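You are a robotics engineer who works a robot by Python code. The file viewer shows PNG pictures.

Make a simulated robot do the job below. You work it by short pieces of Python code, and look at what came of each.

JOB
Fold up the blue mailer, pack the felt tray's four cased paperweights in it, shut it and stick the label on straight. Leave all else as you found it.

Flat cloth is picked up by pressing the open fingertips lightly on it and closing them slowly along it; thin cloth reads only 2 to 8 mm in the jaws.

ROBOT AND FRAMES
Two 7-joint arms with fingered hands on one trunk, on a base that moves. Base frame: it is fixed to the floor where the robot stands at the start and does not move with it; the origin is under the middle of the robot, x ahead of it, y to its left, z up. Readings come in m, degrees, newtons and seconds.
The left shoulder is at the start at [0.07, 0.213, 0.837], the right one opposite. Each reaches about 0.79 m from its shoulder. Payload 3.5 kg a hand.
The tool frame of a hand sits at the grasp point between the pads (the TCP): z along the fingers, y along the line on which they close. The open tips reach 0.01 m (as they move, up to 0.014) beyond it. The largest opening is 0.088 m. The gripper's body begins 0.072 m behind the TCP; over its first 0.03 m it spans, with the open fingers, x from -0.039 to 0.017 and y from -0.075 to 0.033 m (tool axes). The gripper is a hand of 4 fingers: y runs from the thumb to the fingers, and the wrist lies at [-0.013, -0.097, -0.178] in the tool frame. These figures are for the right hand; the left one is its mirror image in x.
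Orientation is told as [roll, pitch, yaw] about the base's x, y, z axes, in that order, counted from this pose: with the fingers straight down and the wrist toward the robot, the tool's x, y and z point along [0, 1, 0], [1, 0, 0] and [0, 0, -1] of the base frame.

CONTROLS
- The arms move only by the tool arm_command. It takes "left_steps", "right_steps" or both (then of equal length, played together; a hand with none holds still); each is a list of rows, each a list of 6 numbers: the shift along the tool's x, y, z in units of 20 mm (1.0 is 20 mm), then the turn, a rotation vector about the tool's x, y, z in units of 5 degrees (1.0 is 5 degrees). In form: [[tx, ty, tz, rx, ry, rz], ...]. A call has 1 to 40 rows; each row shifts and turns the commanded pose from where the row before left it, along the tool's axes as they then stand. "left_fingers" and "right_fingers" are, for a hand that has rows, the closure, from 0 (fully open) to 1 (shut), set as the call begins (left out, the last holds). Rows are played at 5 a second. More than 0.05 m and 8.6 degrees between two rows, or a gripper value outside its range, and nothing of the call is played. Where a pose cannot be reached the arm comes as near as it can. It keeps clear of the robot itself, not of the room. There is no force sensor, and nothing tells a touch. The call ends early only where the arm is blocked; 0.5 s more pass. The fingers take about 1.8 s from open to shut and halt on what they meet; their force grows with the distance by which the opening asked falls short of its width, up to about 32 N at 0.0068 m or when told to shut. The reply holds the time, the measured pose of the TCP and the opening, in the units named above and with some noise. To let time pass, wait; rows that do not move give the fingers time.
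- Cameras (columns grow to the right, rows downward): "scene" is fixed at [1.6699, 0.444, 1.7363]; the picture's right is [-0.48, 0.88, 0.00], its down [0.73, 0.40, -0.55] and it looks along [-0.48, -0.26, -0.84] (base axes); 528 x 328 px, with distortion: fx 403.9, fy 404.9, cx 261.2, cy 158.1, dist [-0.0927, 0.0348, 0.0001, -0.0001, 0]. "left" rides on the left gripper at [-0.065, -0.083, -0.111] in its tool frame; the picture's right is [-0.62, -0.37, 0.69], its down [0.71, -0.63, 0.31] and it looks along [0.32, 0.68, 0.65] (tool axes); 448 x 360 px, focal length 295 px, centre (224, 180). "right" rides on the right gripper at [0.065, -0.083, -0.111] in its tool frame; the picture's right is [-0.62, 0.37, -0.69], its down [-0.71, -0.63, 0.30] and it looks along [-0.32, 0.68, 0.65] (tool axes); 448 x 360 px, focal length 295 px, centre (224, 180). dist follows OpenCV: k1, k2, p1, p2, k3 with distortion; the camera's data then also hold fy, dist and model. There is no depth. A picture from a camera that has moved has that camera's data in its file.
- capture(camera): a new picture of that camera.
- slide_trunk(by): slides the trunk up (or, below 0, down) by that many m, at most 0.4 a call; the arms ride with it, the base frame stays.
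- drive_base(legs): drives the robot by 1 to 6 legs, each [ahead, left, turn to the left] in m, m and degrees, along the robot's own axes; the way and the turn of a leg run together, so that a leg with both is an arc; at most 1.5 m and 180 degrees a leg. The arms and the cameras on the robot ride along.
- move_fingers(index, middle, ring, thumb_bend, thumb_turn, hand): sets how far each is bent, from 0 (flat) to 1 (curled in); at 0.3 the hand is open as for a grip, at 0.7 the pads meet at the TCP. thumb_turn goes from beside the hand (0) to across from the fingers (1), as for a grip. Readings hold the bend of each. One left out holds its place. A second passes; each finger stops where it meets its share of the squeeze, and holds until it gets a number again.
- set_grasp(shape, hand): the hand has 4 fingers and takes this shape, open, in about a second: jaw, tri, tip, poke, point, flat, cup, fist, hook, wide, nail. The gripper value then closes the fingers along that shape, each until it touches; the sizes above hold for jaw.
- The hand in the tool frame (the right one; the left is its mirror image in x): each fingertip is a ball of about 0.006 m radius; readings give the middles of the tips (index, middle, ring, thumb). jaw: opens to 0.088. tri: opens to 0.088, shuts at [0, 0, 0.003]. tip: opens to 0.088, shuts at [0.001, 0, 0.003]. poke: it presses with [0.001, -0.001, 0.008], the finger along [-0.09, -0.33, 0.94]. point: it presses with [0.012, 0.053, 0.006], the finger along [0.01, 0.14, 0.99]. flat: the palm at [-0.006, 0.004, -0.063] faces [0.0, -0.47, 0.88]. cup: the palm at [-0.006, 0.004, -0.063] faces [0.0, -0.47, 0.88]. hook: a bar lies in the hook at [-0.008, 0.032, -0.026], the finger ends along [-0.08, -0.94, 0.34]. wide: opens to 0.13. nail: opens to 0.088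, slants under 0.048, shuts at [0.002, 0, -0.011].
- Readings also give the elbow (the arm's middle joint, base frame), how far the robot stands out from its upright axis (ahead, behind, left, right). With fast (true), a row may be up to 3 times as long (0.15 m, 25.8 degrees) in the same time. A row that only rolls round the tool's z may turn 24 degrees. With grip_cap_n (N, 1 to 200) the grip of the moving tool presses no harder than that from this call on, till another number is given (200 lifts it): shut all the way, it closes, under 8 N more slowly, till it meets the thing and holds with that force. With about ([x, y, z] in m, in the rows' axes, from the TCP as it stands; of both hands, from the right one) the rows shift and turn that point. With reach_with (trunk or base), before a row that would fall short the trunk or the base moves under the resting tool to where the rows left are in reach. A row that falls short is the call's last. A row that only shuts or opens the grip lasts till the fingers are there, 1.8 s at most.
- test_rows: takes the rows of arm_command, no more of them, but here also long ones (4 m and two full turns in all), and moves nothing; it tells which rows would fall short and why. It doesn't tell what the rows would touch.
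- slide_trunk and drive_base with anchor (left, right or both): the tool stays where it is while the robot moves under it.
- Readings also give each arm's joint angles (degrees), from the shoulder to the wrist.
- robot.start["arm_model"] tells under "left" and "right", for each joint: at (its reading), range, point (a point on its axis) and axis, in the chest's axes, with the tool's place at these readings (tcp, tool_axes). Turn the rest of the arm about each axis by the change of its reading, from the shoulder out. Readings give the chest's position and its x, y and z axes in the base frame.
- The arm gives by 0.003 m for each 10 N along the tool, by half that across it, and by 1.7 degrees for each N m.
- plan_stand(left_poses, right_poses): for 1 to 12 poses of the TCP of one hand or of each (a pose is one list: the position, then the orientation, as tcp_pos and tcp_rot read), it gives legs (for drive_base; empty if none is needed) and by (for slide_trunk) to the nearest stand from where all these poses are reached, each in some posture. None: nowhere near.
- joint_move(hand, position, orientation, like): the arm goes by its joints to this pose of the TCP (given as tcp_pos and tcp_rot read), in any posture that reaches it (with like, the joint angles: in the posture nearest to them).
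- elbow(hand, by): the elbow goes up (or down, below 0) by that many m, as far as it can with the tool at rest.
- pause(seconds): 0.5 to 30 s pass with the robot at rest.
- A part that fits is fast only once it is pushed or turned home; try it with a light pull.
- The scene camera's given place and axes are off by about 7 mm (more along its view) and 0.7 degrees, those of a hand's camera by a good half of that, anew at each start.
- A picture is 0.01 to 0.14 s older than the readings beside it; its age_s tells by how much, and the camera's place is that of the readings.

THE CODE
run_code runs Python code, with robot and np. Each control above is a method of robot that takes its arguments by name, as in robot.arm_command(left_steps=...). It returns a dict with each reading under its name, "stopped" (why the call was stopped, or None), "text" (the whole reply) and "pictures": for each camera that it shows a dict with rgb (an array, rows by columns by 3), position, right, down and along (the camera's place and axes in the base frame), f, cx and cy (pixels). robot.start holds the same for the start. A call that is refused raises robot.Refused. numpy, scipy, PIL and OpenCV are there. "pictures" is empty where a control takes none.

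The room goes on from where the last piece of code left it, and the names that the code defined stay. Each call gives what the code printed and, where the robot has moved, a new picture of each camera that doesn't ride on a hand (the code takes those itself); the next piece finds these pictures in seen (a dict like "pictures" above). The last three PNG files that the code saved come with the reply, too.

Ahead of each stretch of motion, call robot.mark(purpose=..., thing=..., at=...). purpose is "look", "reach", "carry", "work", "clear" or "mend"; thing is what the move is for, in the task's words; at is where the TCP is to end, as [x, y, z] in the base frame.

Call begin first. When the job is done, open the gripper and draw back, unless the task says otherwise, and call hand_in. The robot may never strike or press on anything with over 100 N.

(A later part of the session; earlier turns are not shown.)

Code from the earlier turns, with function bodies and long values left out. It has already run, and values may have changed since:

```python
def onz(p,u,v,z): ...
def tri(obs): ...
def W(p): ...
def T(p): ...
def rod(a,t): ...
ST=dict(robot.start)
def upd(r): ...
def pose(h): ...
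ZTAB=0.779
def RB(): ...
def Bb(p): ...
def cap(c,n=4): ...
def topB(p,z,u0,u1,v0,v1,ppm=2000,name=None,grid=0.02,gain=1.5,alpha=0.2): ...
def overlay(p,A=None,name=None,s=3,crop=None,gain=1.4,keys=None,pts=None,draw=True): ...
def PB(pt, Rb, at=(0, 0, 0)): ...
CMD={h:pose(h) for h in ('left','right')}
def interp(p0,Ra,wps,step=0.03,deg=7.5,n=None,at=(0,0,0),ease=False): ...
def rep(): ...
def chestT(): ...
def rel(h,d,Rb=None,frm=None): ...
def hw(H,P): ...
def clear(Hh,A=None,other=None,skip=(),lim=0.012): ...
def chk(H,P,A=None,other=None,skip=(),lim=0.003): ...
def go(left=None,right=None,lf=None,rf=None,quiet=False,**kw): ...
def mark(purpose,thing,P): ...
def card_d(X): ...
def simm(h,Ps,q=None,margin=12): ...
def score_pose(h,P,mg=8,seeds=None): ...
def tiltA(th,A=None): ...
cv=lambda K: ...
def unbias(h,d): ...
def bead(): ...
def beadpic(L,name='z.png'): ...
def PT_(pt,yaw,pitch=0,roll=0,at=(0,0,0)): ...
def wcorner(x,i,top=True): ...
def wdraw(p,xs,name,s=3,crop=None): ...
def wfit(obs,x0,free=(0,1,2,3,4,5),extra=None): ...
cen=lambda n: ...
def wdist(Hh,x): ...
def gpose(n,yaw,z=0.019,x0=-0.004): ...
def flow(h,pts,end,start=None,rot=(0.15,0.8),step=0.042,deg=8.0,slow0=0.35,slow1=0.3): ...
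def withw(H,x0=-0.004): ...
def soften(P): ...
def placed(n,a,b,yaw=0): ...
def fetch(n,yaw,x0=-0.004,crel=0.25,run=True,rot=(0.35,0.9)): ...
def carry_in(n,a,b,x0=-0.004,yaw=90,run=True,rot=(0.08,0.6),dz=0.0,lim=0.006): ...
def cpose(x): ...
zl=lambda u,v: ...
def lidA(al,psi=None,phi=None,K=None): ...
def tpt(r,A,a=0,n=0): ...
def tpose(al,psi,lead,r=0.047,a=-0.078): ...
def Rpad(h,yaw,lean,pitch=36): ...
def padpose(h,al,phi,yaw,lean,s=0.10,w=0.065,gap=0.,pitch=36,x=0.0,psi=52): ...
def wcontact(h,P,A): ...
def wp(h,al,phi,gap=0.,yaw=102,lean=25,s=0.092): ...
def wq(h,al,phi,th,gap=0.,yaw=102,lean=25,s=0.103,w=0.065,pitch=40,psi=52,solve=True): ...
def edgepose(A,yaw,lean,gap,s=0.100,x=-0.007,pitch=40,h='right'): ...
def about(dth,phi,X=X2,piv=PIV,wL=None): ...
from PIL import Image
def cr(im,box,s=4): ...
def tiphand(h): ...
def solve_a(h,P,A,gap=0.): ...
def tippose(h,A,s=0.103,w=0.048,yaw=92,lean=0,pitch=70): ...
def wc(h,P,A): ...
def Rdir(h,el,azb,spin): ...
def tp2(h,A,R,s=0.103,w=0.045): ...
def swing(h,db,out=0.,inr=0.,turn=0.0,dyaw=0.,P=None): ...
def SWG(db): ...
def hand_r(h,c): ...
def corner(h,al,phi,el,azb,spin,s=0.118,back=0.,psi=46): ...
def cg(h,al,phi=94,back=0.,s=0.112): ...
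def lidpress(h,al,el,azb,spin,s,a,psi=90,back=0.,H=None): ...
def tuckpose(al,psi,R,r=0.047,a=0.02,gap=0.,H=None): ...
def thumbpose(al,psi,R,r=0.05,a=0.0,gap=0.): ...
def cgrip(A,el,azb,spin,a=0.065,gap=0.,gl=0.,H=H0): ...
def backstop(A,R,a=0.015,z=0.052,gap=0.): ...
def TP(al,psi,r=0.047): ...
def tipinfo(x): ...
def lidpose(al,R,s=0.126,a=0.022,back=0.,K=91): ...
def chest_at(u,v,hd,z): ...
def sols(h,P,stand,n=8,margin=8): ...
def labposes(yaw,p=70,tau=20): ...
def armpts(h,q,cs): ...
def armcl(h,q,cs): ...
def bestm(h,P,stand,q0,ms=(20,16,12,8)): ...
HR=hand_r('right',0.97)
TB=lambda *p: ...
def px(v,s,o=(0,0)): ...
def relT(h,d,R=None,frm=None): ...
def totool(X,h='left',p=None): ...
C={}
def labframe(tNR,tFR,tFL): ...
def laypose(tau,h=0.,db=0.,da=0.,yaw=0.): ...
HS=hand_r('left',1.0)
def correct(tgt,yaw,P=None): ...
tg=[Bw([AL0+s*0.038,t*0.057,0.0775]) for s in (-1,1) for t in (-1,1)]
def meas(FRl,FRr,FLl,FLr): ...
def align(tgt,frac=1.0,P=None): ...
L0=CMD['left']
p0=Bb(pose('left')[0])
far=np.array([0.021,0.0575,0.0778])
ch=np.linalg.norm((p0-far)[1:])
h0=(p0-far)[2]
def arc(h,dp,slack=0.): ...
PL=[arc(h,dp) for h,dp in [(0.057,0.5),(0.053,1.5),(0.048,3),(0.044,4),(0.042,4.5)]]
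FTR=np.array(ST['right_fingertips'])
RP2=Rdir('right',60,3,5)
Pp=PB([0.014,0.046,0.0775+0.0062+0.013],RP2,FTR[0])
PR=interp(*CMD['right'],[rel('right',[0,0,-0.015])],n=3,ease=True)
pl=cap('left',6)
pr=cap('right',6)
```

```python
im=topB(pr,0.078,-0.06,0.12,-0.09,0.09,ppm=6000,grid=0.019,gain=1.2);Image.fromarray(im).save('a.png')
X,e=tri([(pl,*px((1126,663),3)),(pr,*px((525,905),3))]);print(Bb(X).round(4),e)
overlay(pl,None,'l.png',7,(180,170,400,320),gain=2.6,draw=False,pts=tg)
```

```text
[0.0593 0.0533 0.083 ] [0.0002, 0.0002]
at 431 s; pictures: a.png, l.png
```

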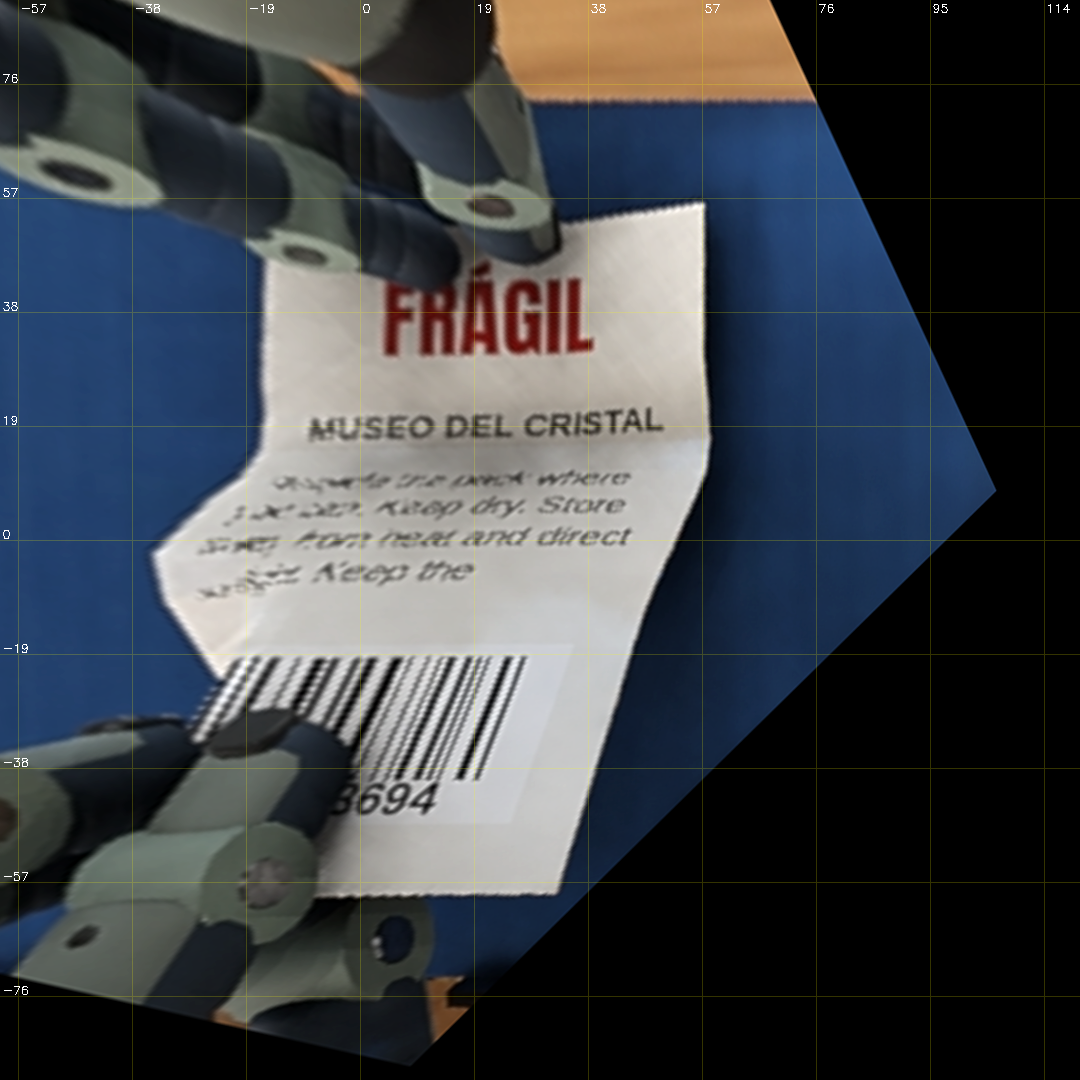

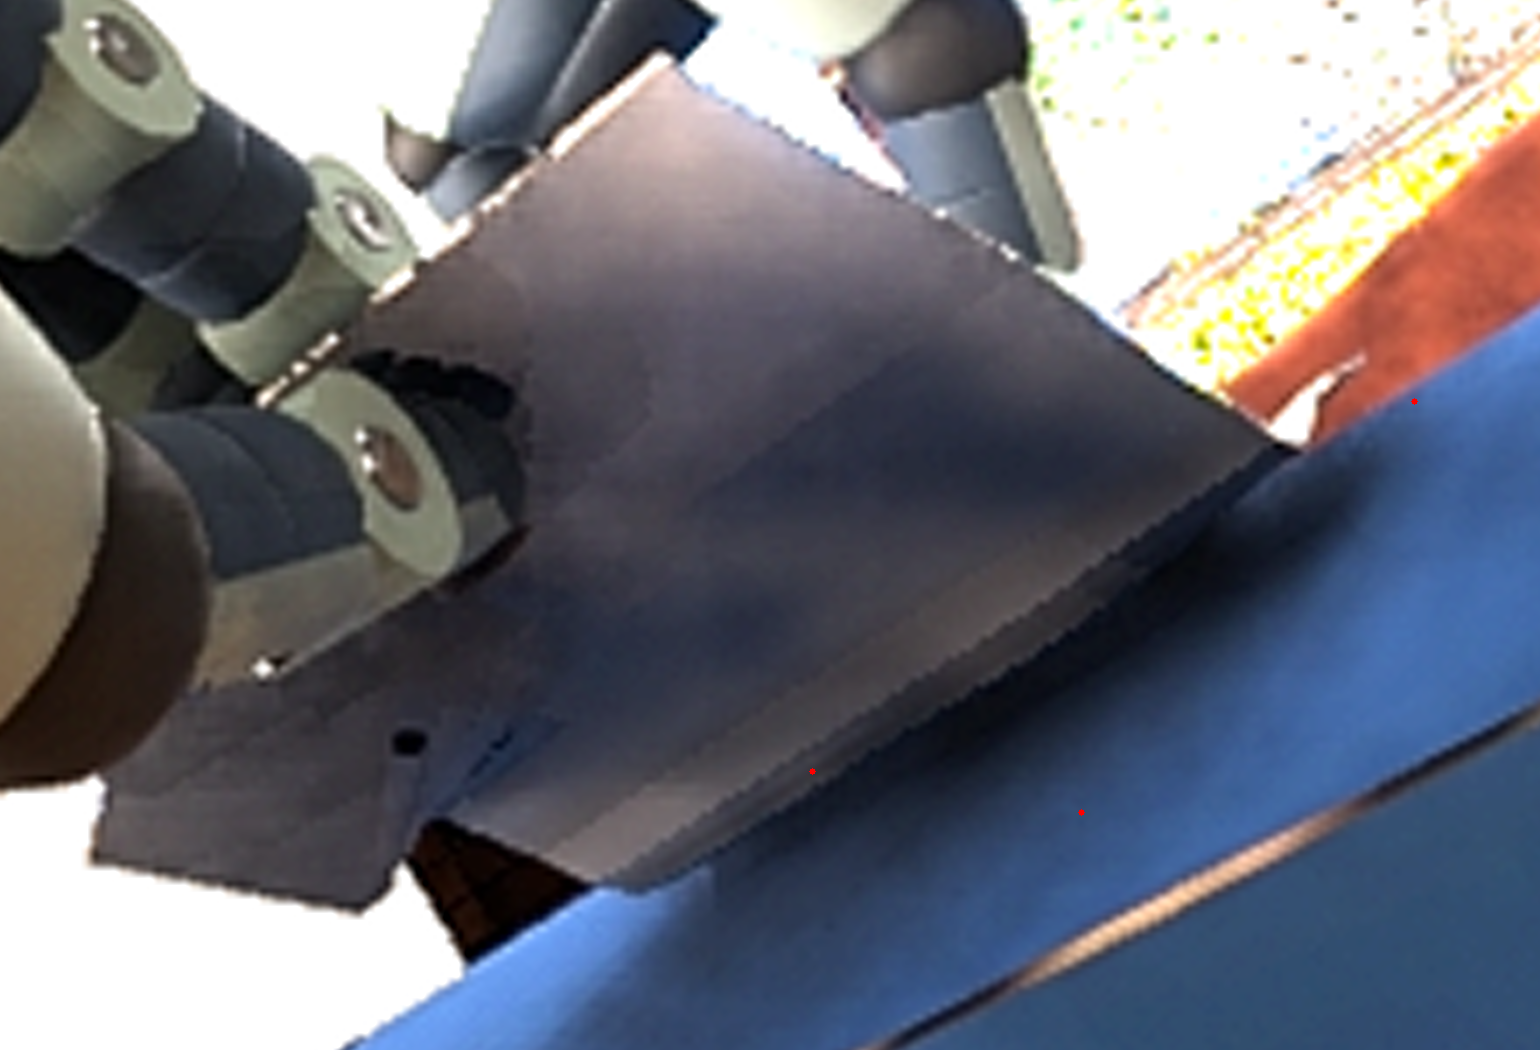

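```python
Rz=rod([0,0,1],np.radians(-8))
L1=CMD['left']
PL=[L1,rel('left',[0,-0.002,0.002])]+interp(*rel('left',[0,-0.002,0.002]),[rel('left',[-0.012,-0.02,0.003]),(rel('left',[-0.03,-0.048,0.004])[0],Rz@L1[1])],n=5,ease=True)
H7=hand_r('left',0.72);H7['cam'][-1,3]=0.03
print([round(float(card_d(T(P[0]+P[1]@[-0.071,-0.094,-0.123])+[0.005,0.008,0])[0]),3) for P in PL],chk(H7,PL,lim=0.02),[round(armcl('left',s[1],chestT()),3) for s in simm('left',PL)])
```

```text
[0.062, 0.06, 0.055, 0.05, 0.05, 0.057, 0.066] {'thumb-F': (15.3, 3), 'thenar-F': (19.4, 0), 'thumb-lid': (12.8, 0), 'thumb-tuck': (17.2, 0), 'cam-card': (-13.0, 0)} [np.float64(0.045), np.float64(0.047), np.float64(0.048), np.float64(0.048), np.float64(0.049), np.float64(0.043), np.float64(0.034)]
at 431 s; pictures: none, as the robot has not moved
```

```python
PL=[L1,rel('left',[0,-0.001,0.001])]+interp(*rel('left',[0,-0.001,0.001]),[rel('left',[-0.017,-0.017,0.003]),(rel('left',[-0.032,-0.048,0.006])[0],Rz@L1[1])],n=6,ease=True)
print([round(float(card_d(T(P[0]+P[1]@[-0.071,-0.094,-0.123])+[0.005,0.008,0])[0]),3) for P in PL])
mark('clear','the label (let go of its near end)',PL)
go(left=PL,lf=0.72)
pl=cap('left',6);pr=cap('right',6)
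overlay(pl,None,'l.png',3,gain=1.6,pts=tg,keys=['lid']);overlay(pr,None,'r.png',3,gain=1.2,pts=tg,keys=['lid'])
im=topB(pr,0.078,-0.06,0.12,-0.09,0.09,ppm=6000,grid=0.019,gain=1.2);Image.fromarray(im).save('a.png')
```

```text
[0.062, 0.061, 0.058, 0.055, 0.053, 0.055, 0.061, 0.068]
left tcp [-0.0091 -0.0877  0.126 ] err mm [ 0.4 -3.4  2.9] deg [-0.  -0.2  0.2] gap 0.0251 bend [0.59, 0.59, 0.6, 0.58, 1.0] 
   tips [[-5.9, -77.5, 141.9], [-21.7, -78.8, 140.7], [-34.6, -80.5, 139.5], [-7.2, -94.1, 106.9]] q [6.3, 12.7, 106.7, 82.9, -47.6, -19.7, -152.6] elbow [-0.14 -0.53  0.2 ]
right tcp [0.0206 0.0495 0.0888] err mm [-1.1 -1.4  2.3] deg [ 0.1  0.2 -0. ] gap 0.0031 bend [0.69, 0.69, 0.69, 0.68, 1.0] 
   tips [[13.6, 44.8, 85.3], [13.4, 58.8, 86.3], [13.9, 73.3, 89.5], [28.2, 49.7, 86.7]] q [100.5, 29.1, 18.7, 88.6, -14.6, -5.0, -82.5] elbow [ 0.26 -0.02  0.52]
t 434.6 chest z 1.2732
at 435 s; pictures: scene, l.png, r.png, a.png
```

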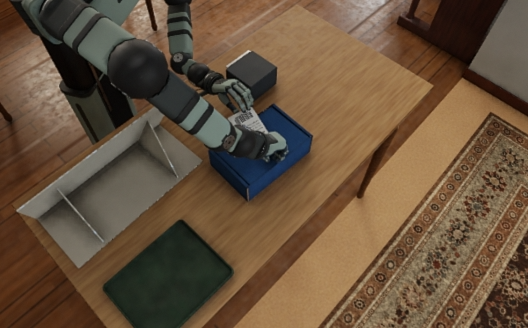

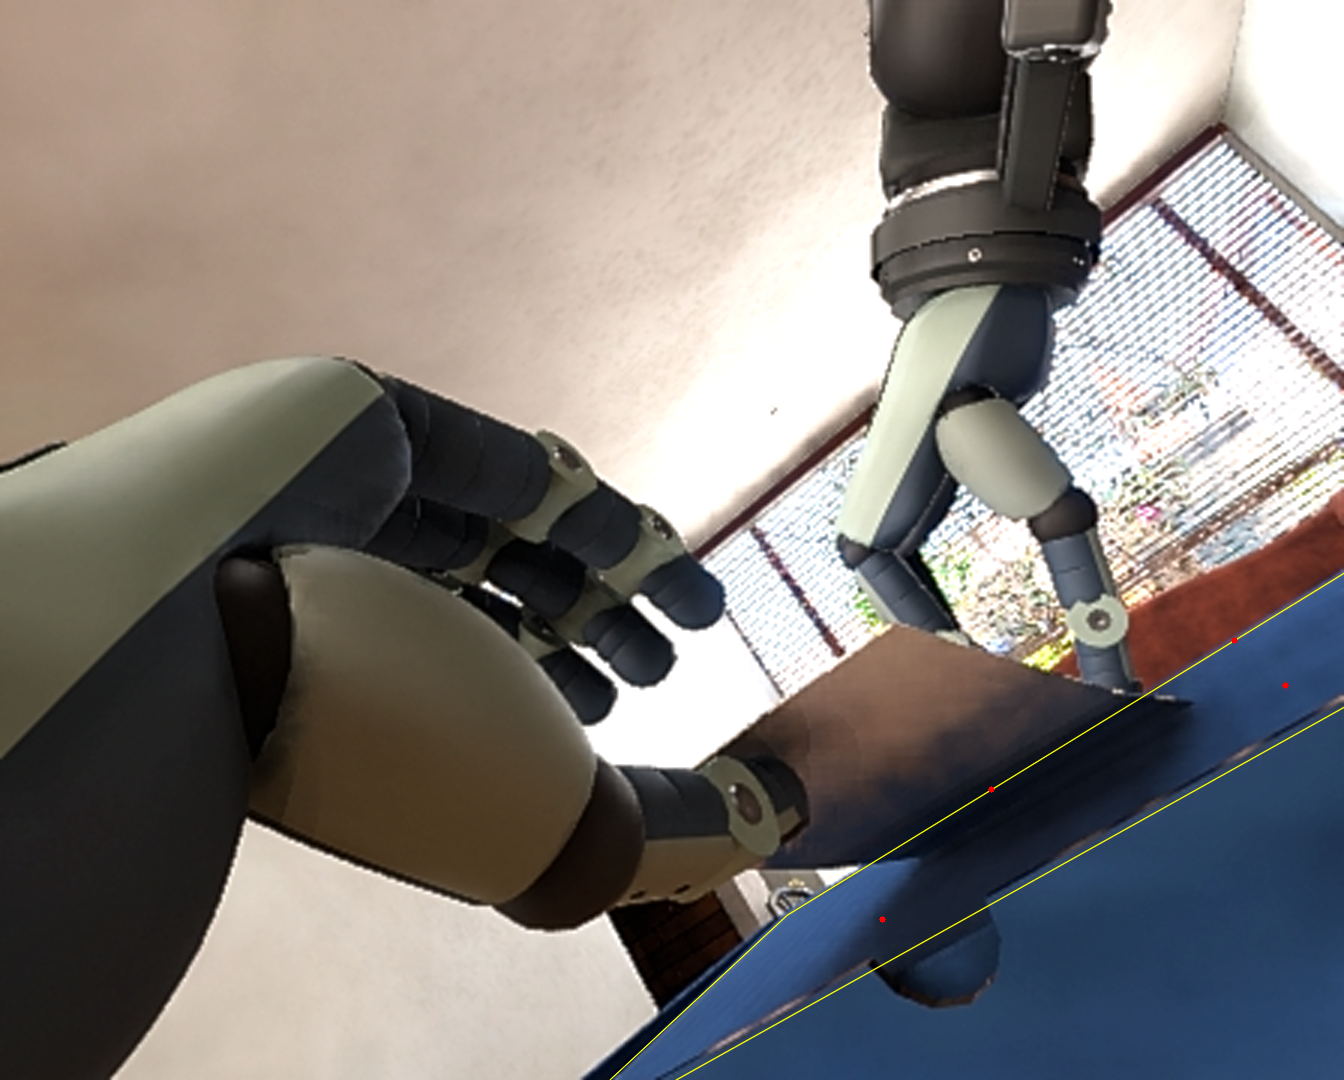

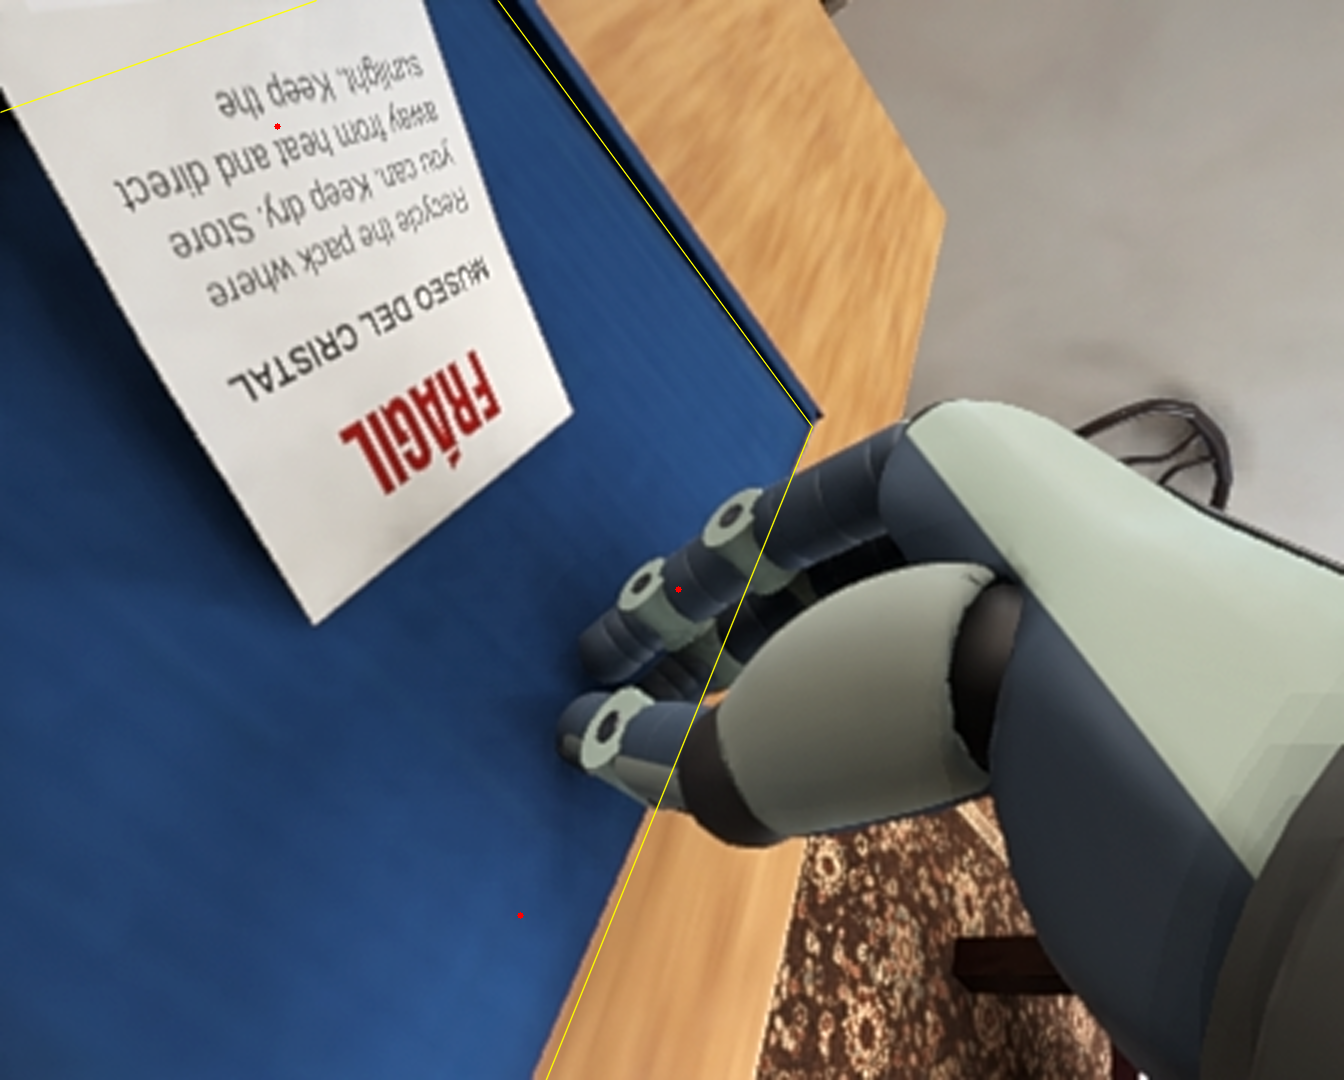

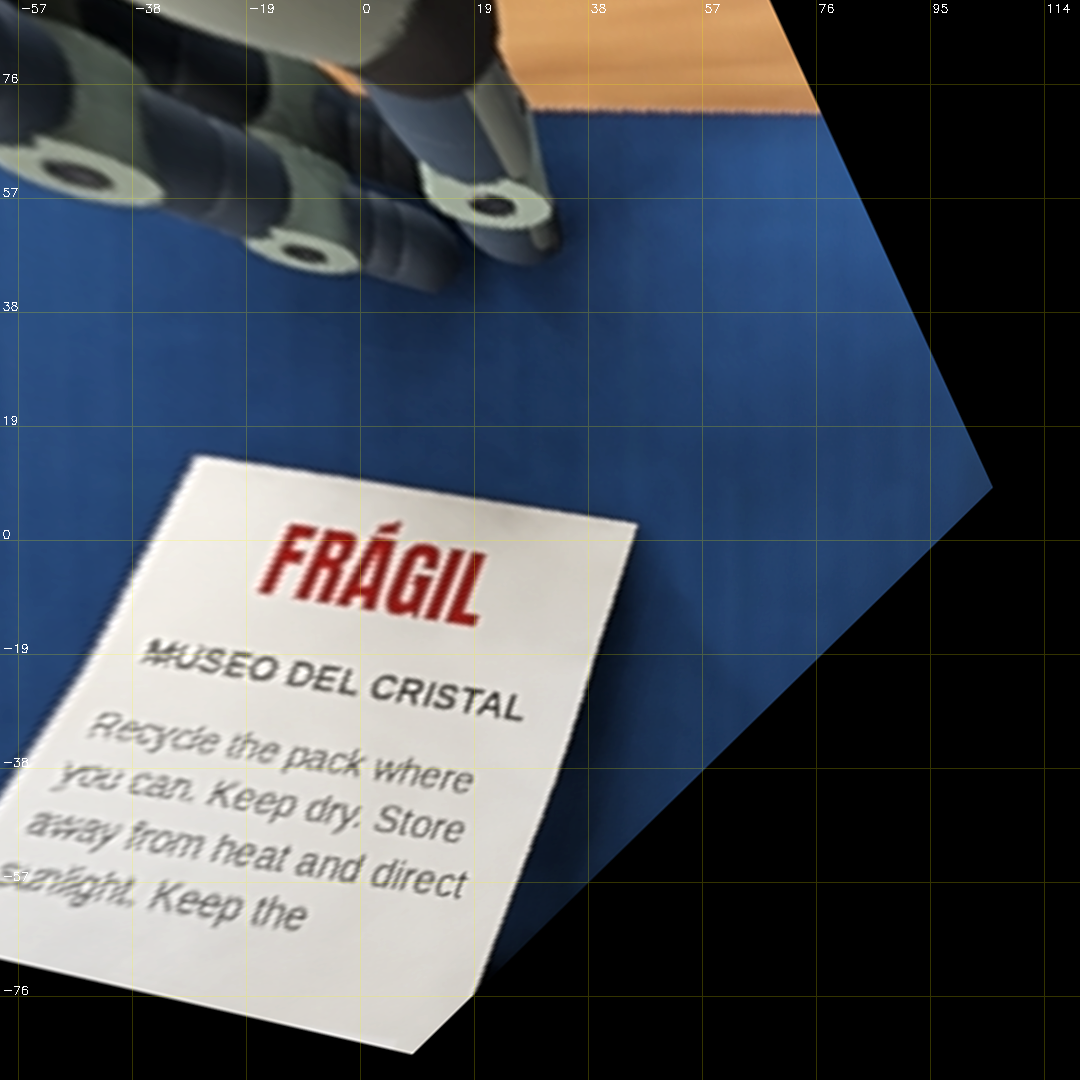

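```python
mark('mend','the label (pinch it again after it followed the thumb)',CMD['left'])
r=upd(robot.move_fingers(hand='left',index=0.71,middle=0.70,thumb_bend=0.71));print(r['stopped']);rep();print(np.array(ST['left_fingertips']))
ps=cap('scene',8);pl=cap('left',6);pr=cap('right',6)
overlay(pl,None,'l.png',3,gain=1.6,pts=tg,keys=['lid']);overlay(pr,None,'r.png',3,gain=1.2,pts=tg,keys=['lid'])
overlay(ps,None,'s.png',10,(200,70,320,190),gain=1.2,draw=False)
```

```text
None
left tcp [-0.0098 -0.0872  0.1248] err mm [-0.3 -2.9  1.7] deg [-0.  -0.3 -0.4] gap 0.01 bend [0.68, 0.68, 0.6, 0.65, 1.0] 
   tips [[-6.1, -80.5, 131.4], [-20.2, -80.7, 129.0], [-35.3, -79.6, 138.3], [-8.8, -90.4, 108.5]] q [6.4, 13.0, 106.5, 83.1, -47.4, -19.8, -152.4] elbow [-0.14 -0.52  0.21]
right tcp [0.0202 0.0495 0.0892] err mm [-1.5 -1.3  2.7] deg [ 0.1  0.2 -0. ] gap 0.0021 bend [0.69, 0.69, 0.69, 0.69, 1.0] 
   tips [[13.2, 44.8, 85.7], [13.0, 58.9, 86.7], [13.5, 73.4, 89.9], [28.2, 49.1, 85.8]] q [100.6, 29.1, 18.7, 88.6, -14.6, -5.0, -82.4] elbow [ 0.26 -0.02  0.52]
t 435.9 chest z 1.2732
[[-0.0044  0.0083  0.0039]
 [ 0.0099  0.0075  0.0037]
 [ 0.0237  0.018   0.0001]
 [ 0.001  -0.0162  0.0034]]
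at 436 s; pictures: scene, l.png, r.png, s.png
```

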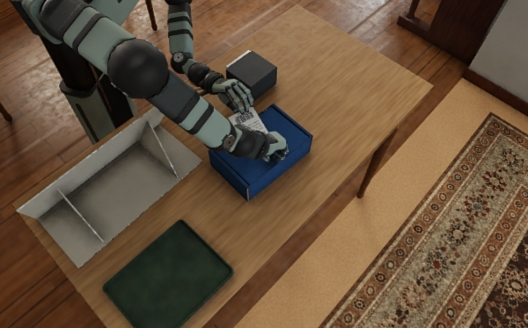

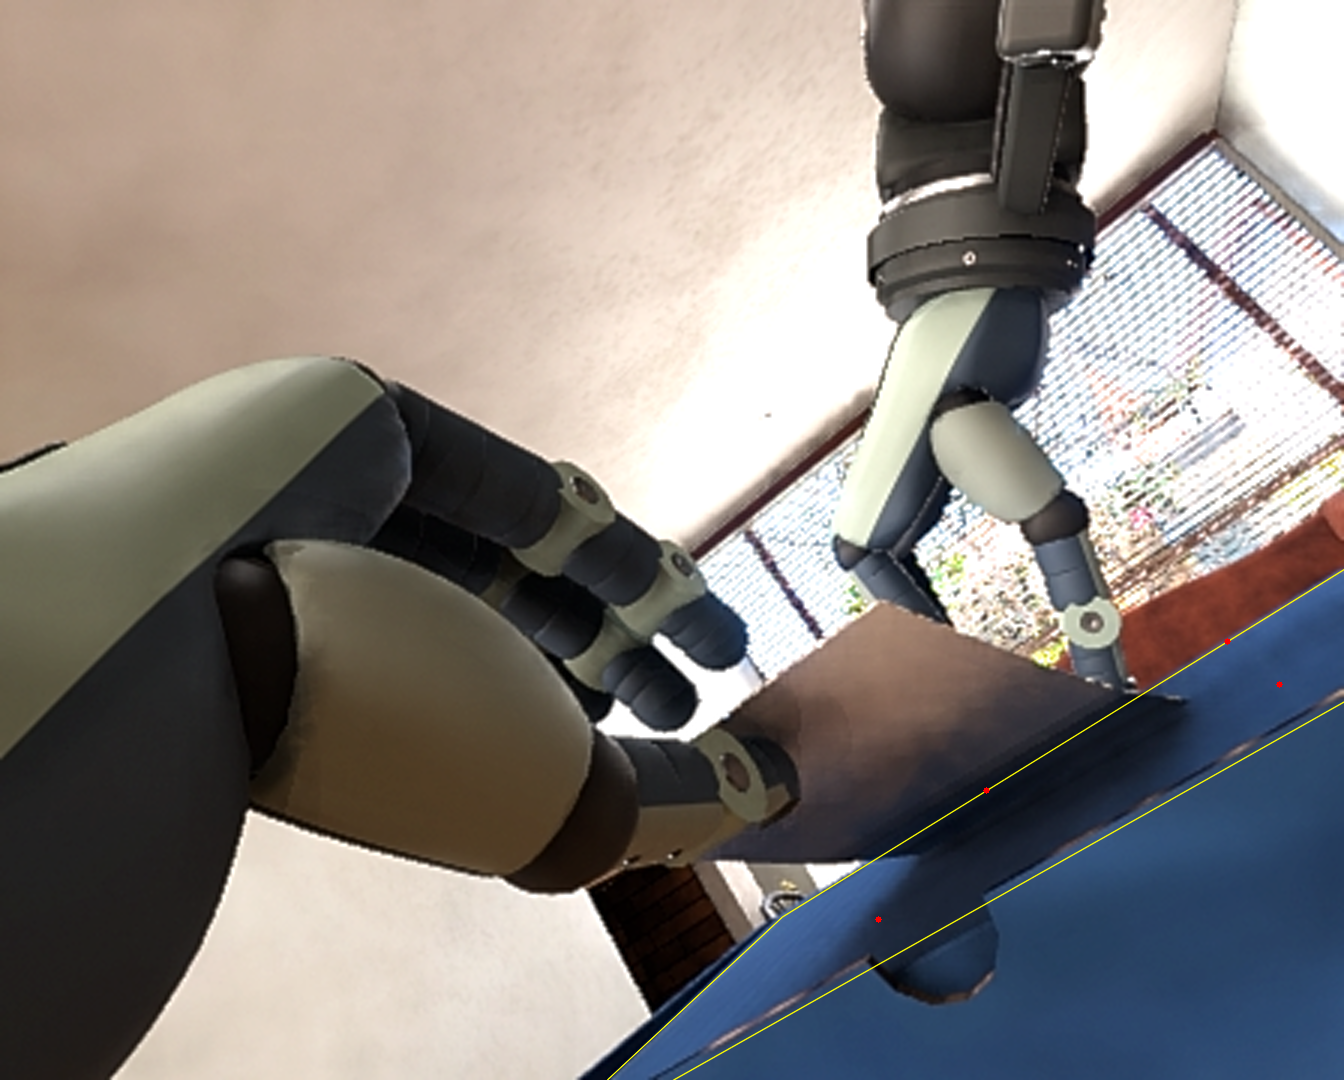

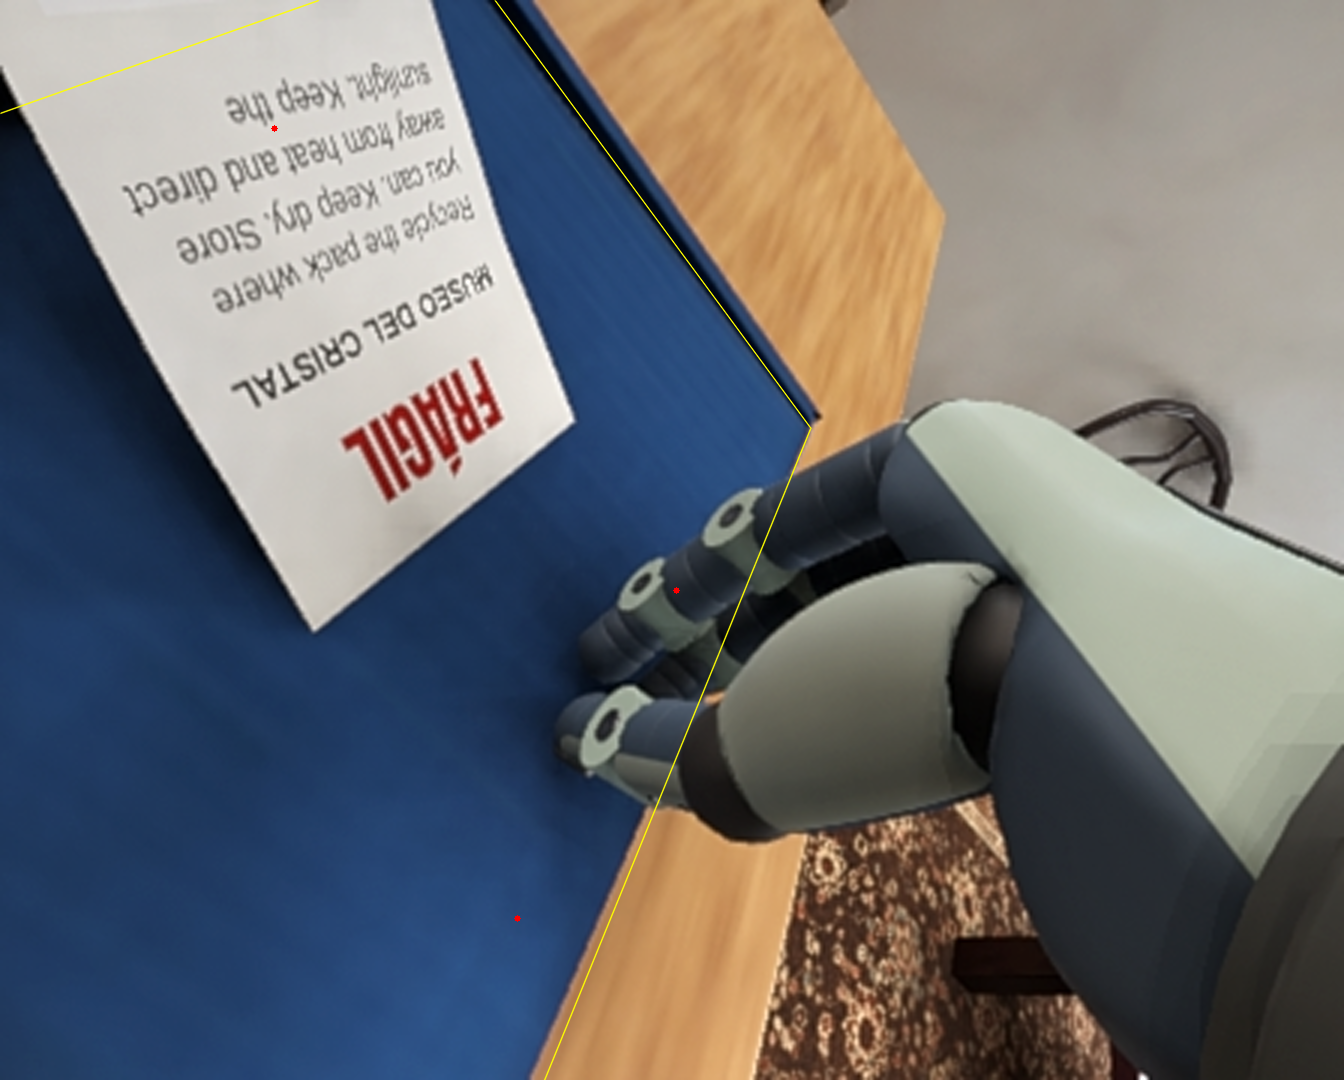

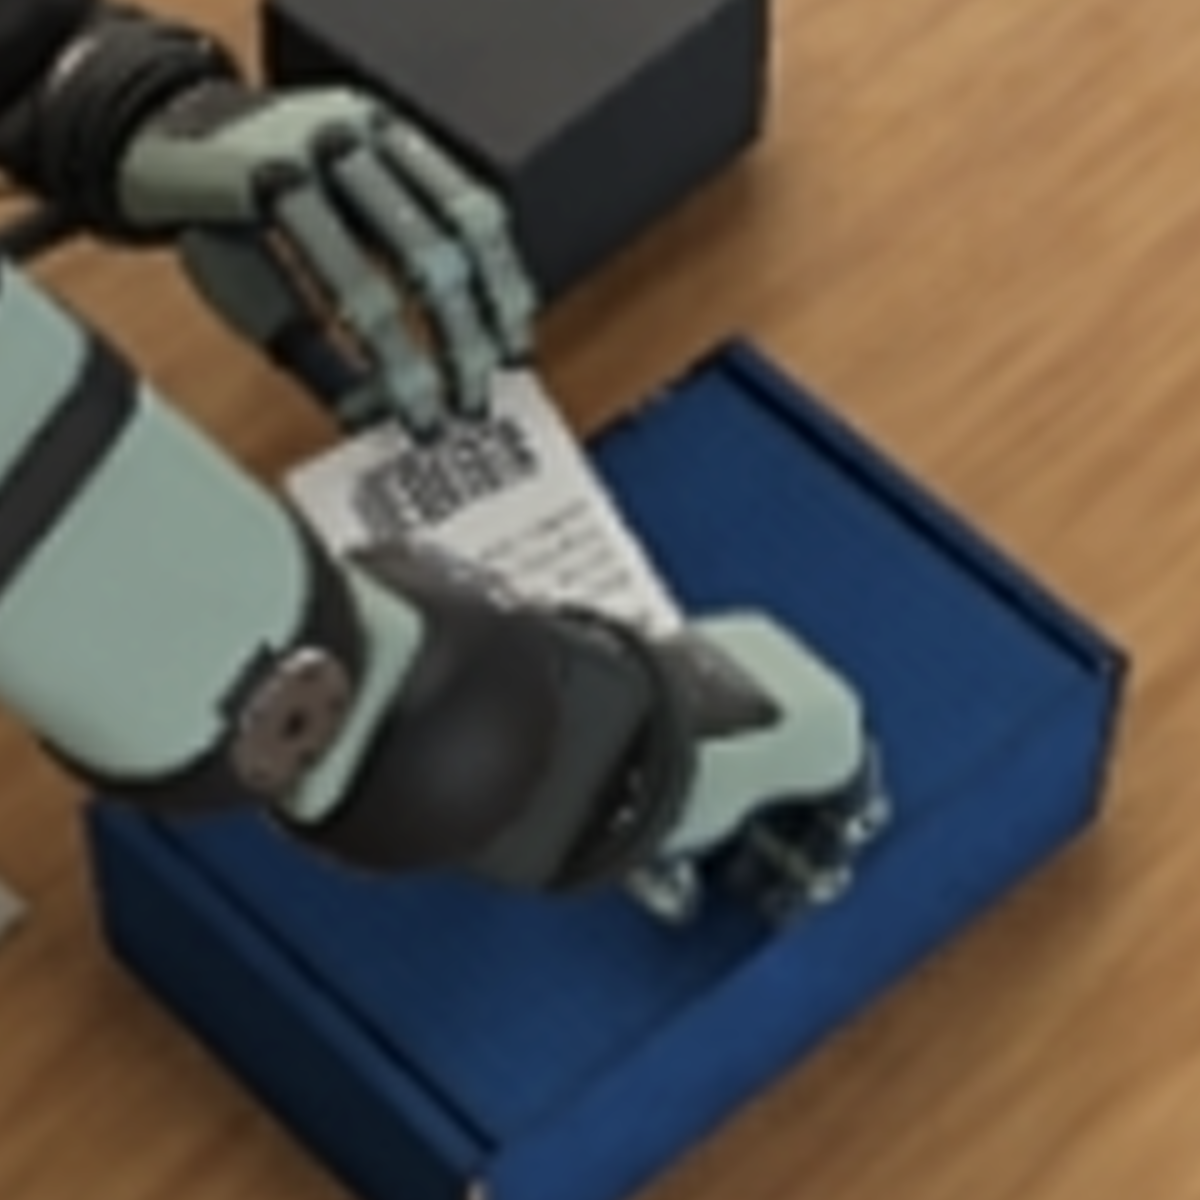

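```python
X,e=tri([(pl,*px((881,601),3)),(ps,*px((286,475),10,(200,70)))]);print('NR',Bb(X).round(4),e,totool(X,p=pl).round(4))
yw=meas((1186,702),(313,633),(915,858),(576,420))
mark('mend','the label (pinch it again after it followed the thumb)',CMD['left'])
r=upd(robot.move_fingers(hand='left',thumb_bend=0.74));print(r['stopped']);print(ST['left_bend'],ST['left_finger_gap'],np.array(ST['left_fingertips']))
ps=cap('scene',8);pl=cap('left',6);pr=cap('right',6)
overlay(pl,None,'l.png',3,gain=1.6,pts=tg,keys=['lid']);overlay(pr,None,'r.png',3,gain=1.2,pts=tg,keys=['lid'])
overlay(ps,None,'s.png',10,(200,70,320,190),gain=1.2,draw=False)
```

```text
NR [ 0.0278 -0.102   0.1163] [0.0007, 0.0007] [-0.0345 -0.0177 -0.0084]
FR [0.0445 0.004  0.0754] [0.0006, 0.0006] tool [-0.0438 -0.0157  0.1061]
FL [-0.0316  0.0167  0.0753] [0.0008, 0.0008] tool [ 0.032  -0.0027  0.1127]
len 0.0772 far edge yaw -9.42 centre [0.0065 0.0104 0.0754]
None
[0.71, 0.7, 0.6, 0.72, 1.0] 0.0001 [[-0.0048  0.0063  0.0022]
 [ 0.0109  0.0065  0.0032]
 [ 0.0237  0.018   0.0001]
 [-0.0009 -0.005   0.002 ]]
at 437 s; pictures: scene, l.png, r.png, s.png
```

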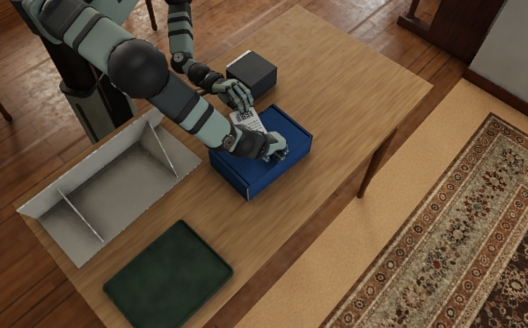

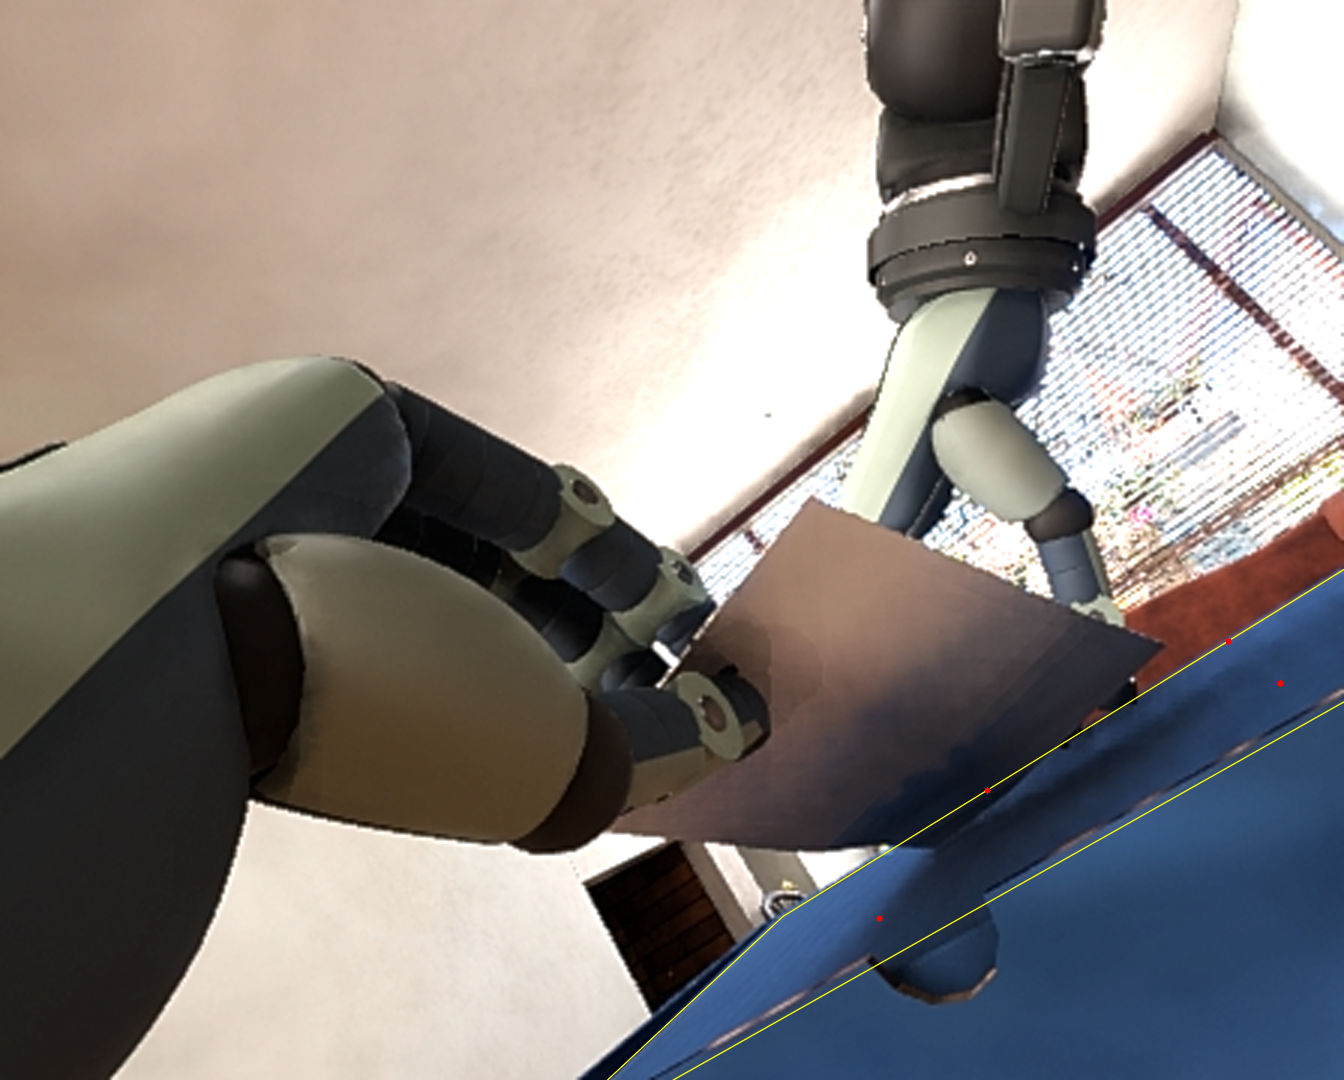

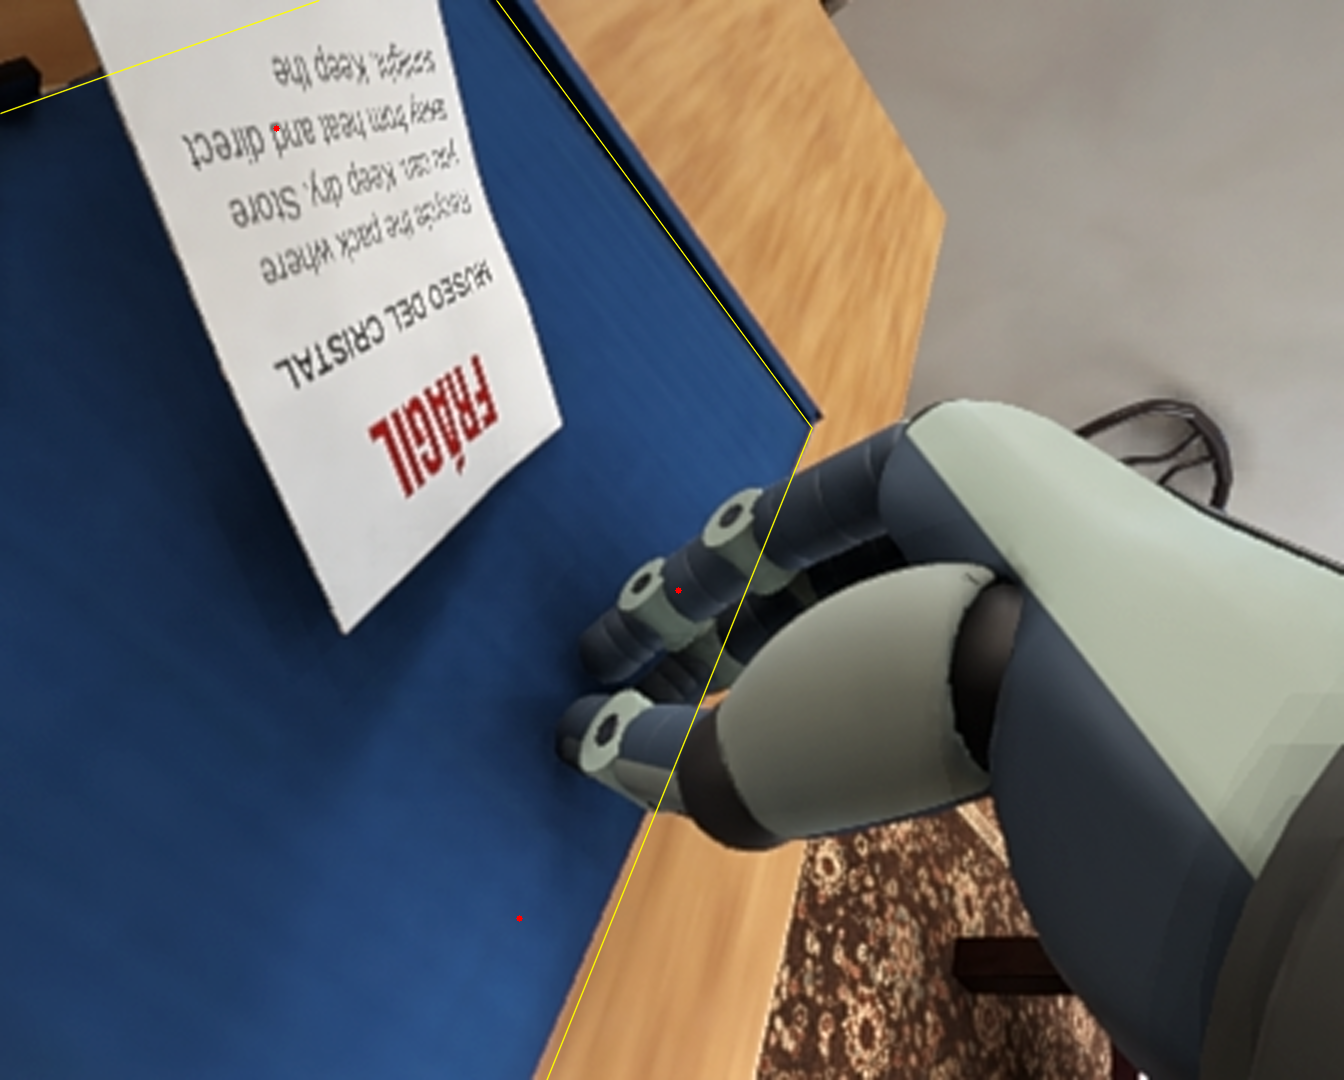

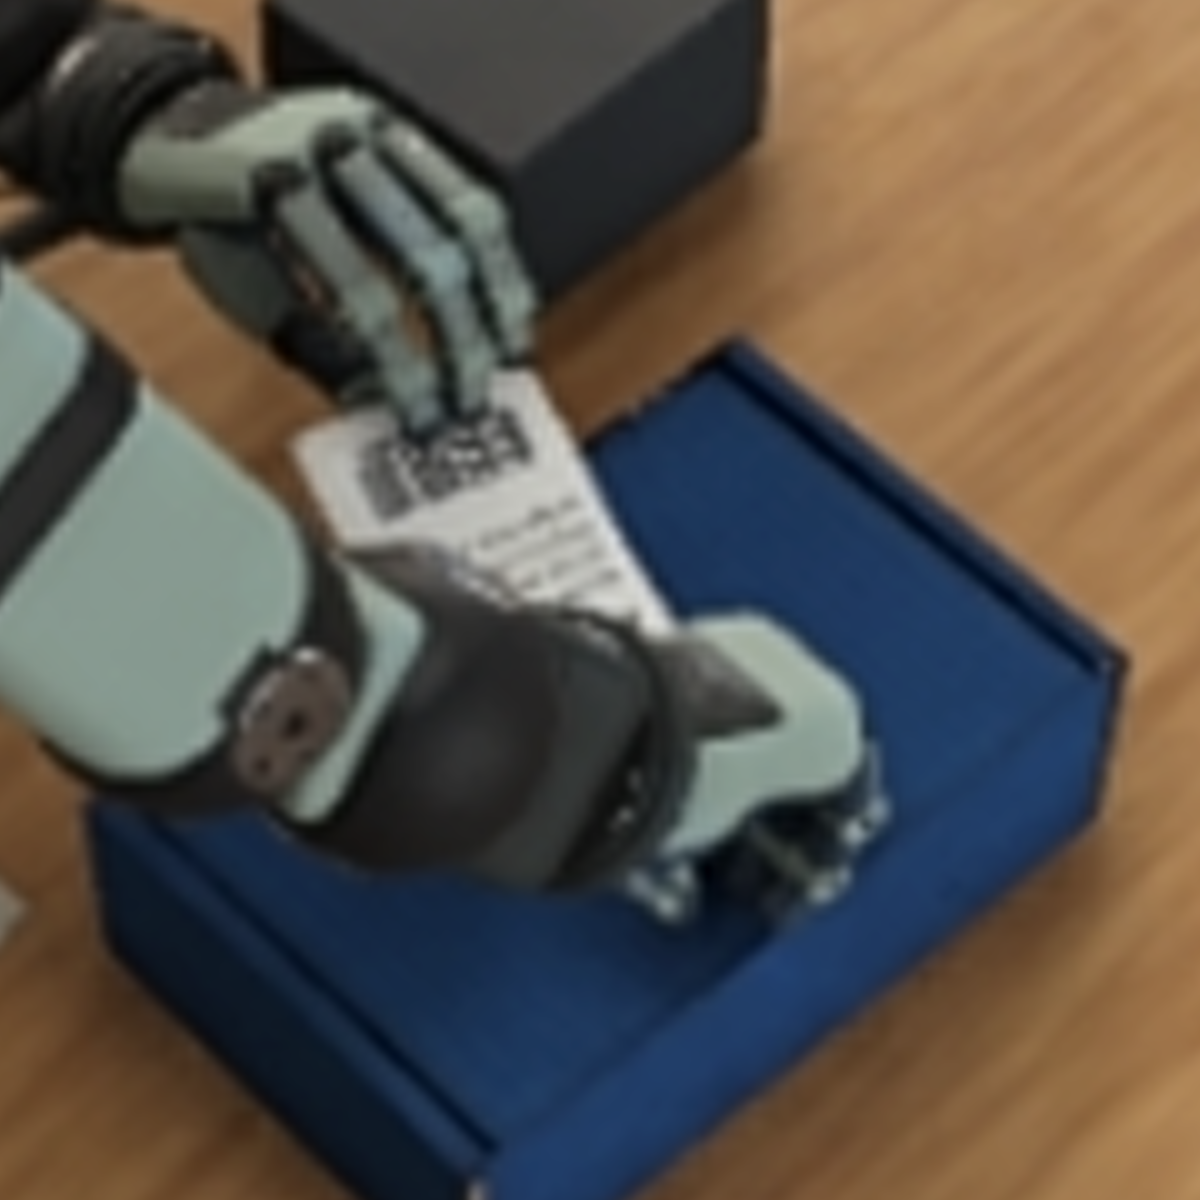

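```python
X,e=tri([(pl,*px((811,495),3)),(ps,*px((290,438),10,(200,70)))]);C['NR']=X;print('NR',Bb(X).round(4),e,totool(X,p=pl).round(4))
yw=meas((1164,645),(345,635),(925,850),(563,426))
print(np.linalg.norm(C['NR']-C['FR']));print((RB().T@CMD['left'][1]).round(3))
```

```text
NR [ 0.0279 -0.0988  0.1346] [0.0008, 0.0008] [-0.0369  0.0003 -0.0123]
FR [0.0483 0.0048 0.0874] [0.0004, 0.0004] tool [-0.0491 -0.0048  0.1025]
FL [-0.0273  0.0149  0.0755] [0.0013, 0.0013] tool [ 0.0276 -0.0036  0.1113]
len 0.0772 far edge yaw -7.62 centre [0.0105 0.0099 0.0815]
0.11562873005071292
[[-0.993 -0.106  0.058]
 [ 0.013  0.388  0.922]
 [-0.121  0.916 -0.384]]
at 437 s; pictures: none, as the robot has not moved
```

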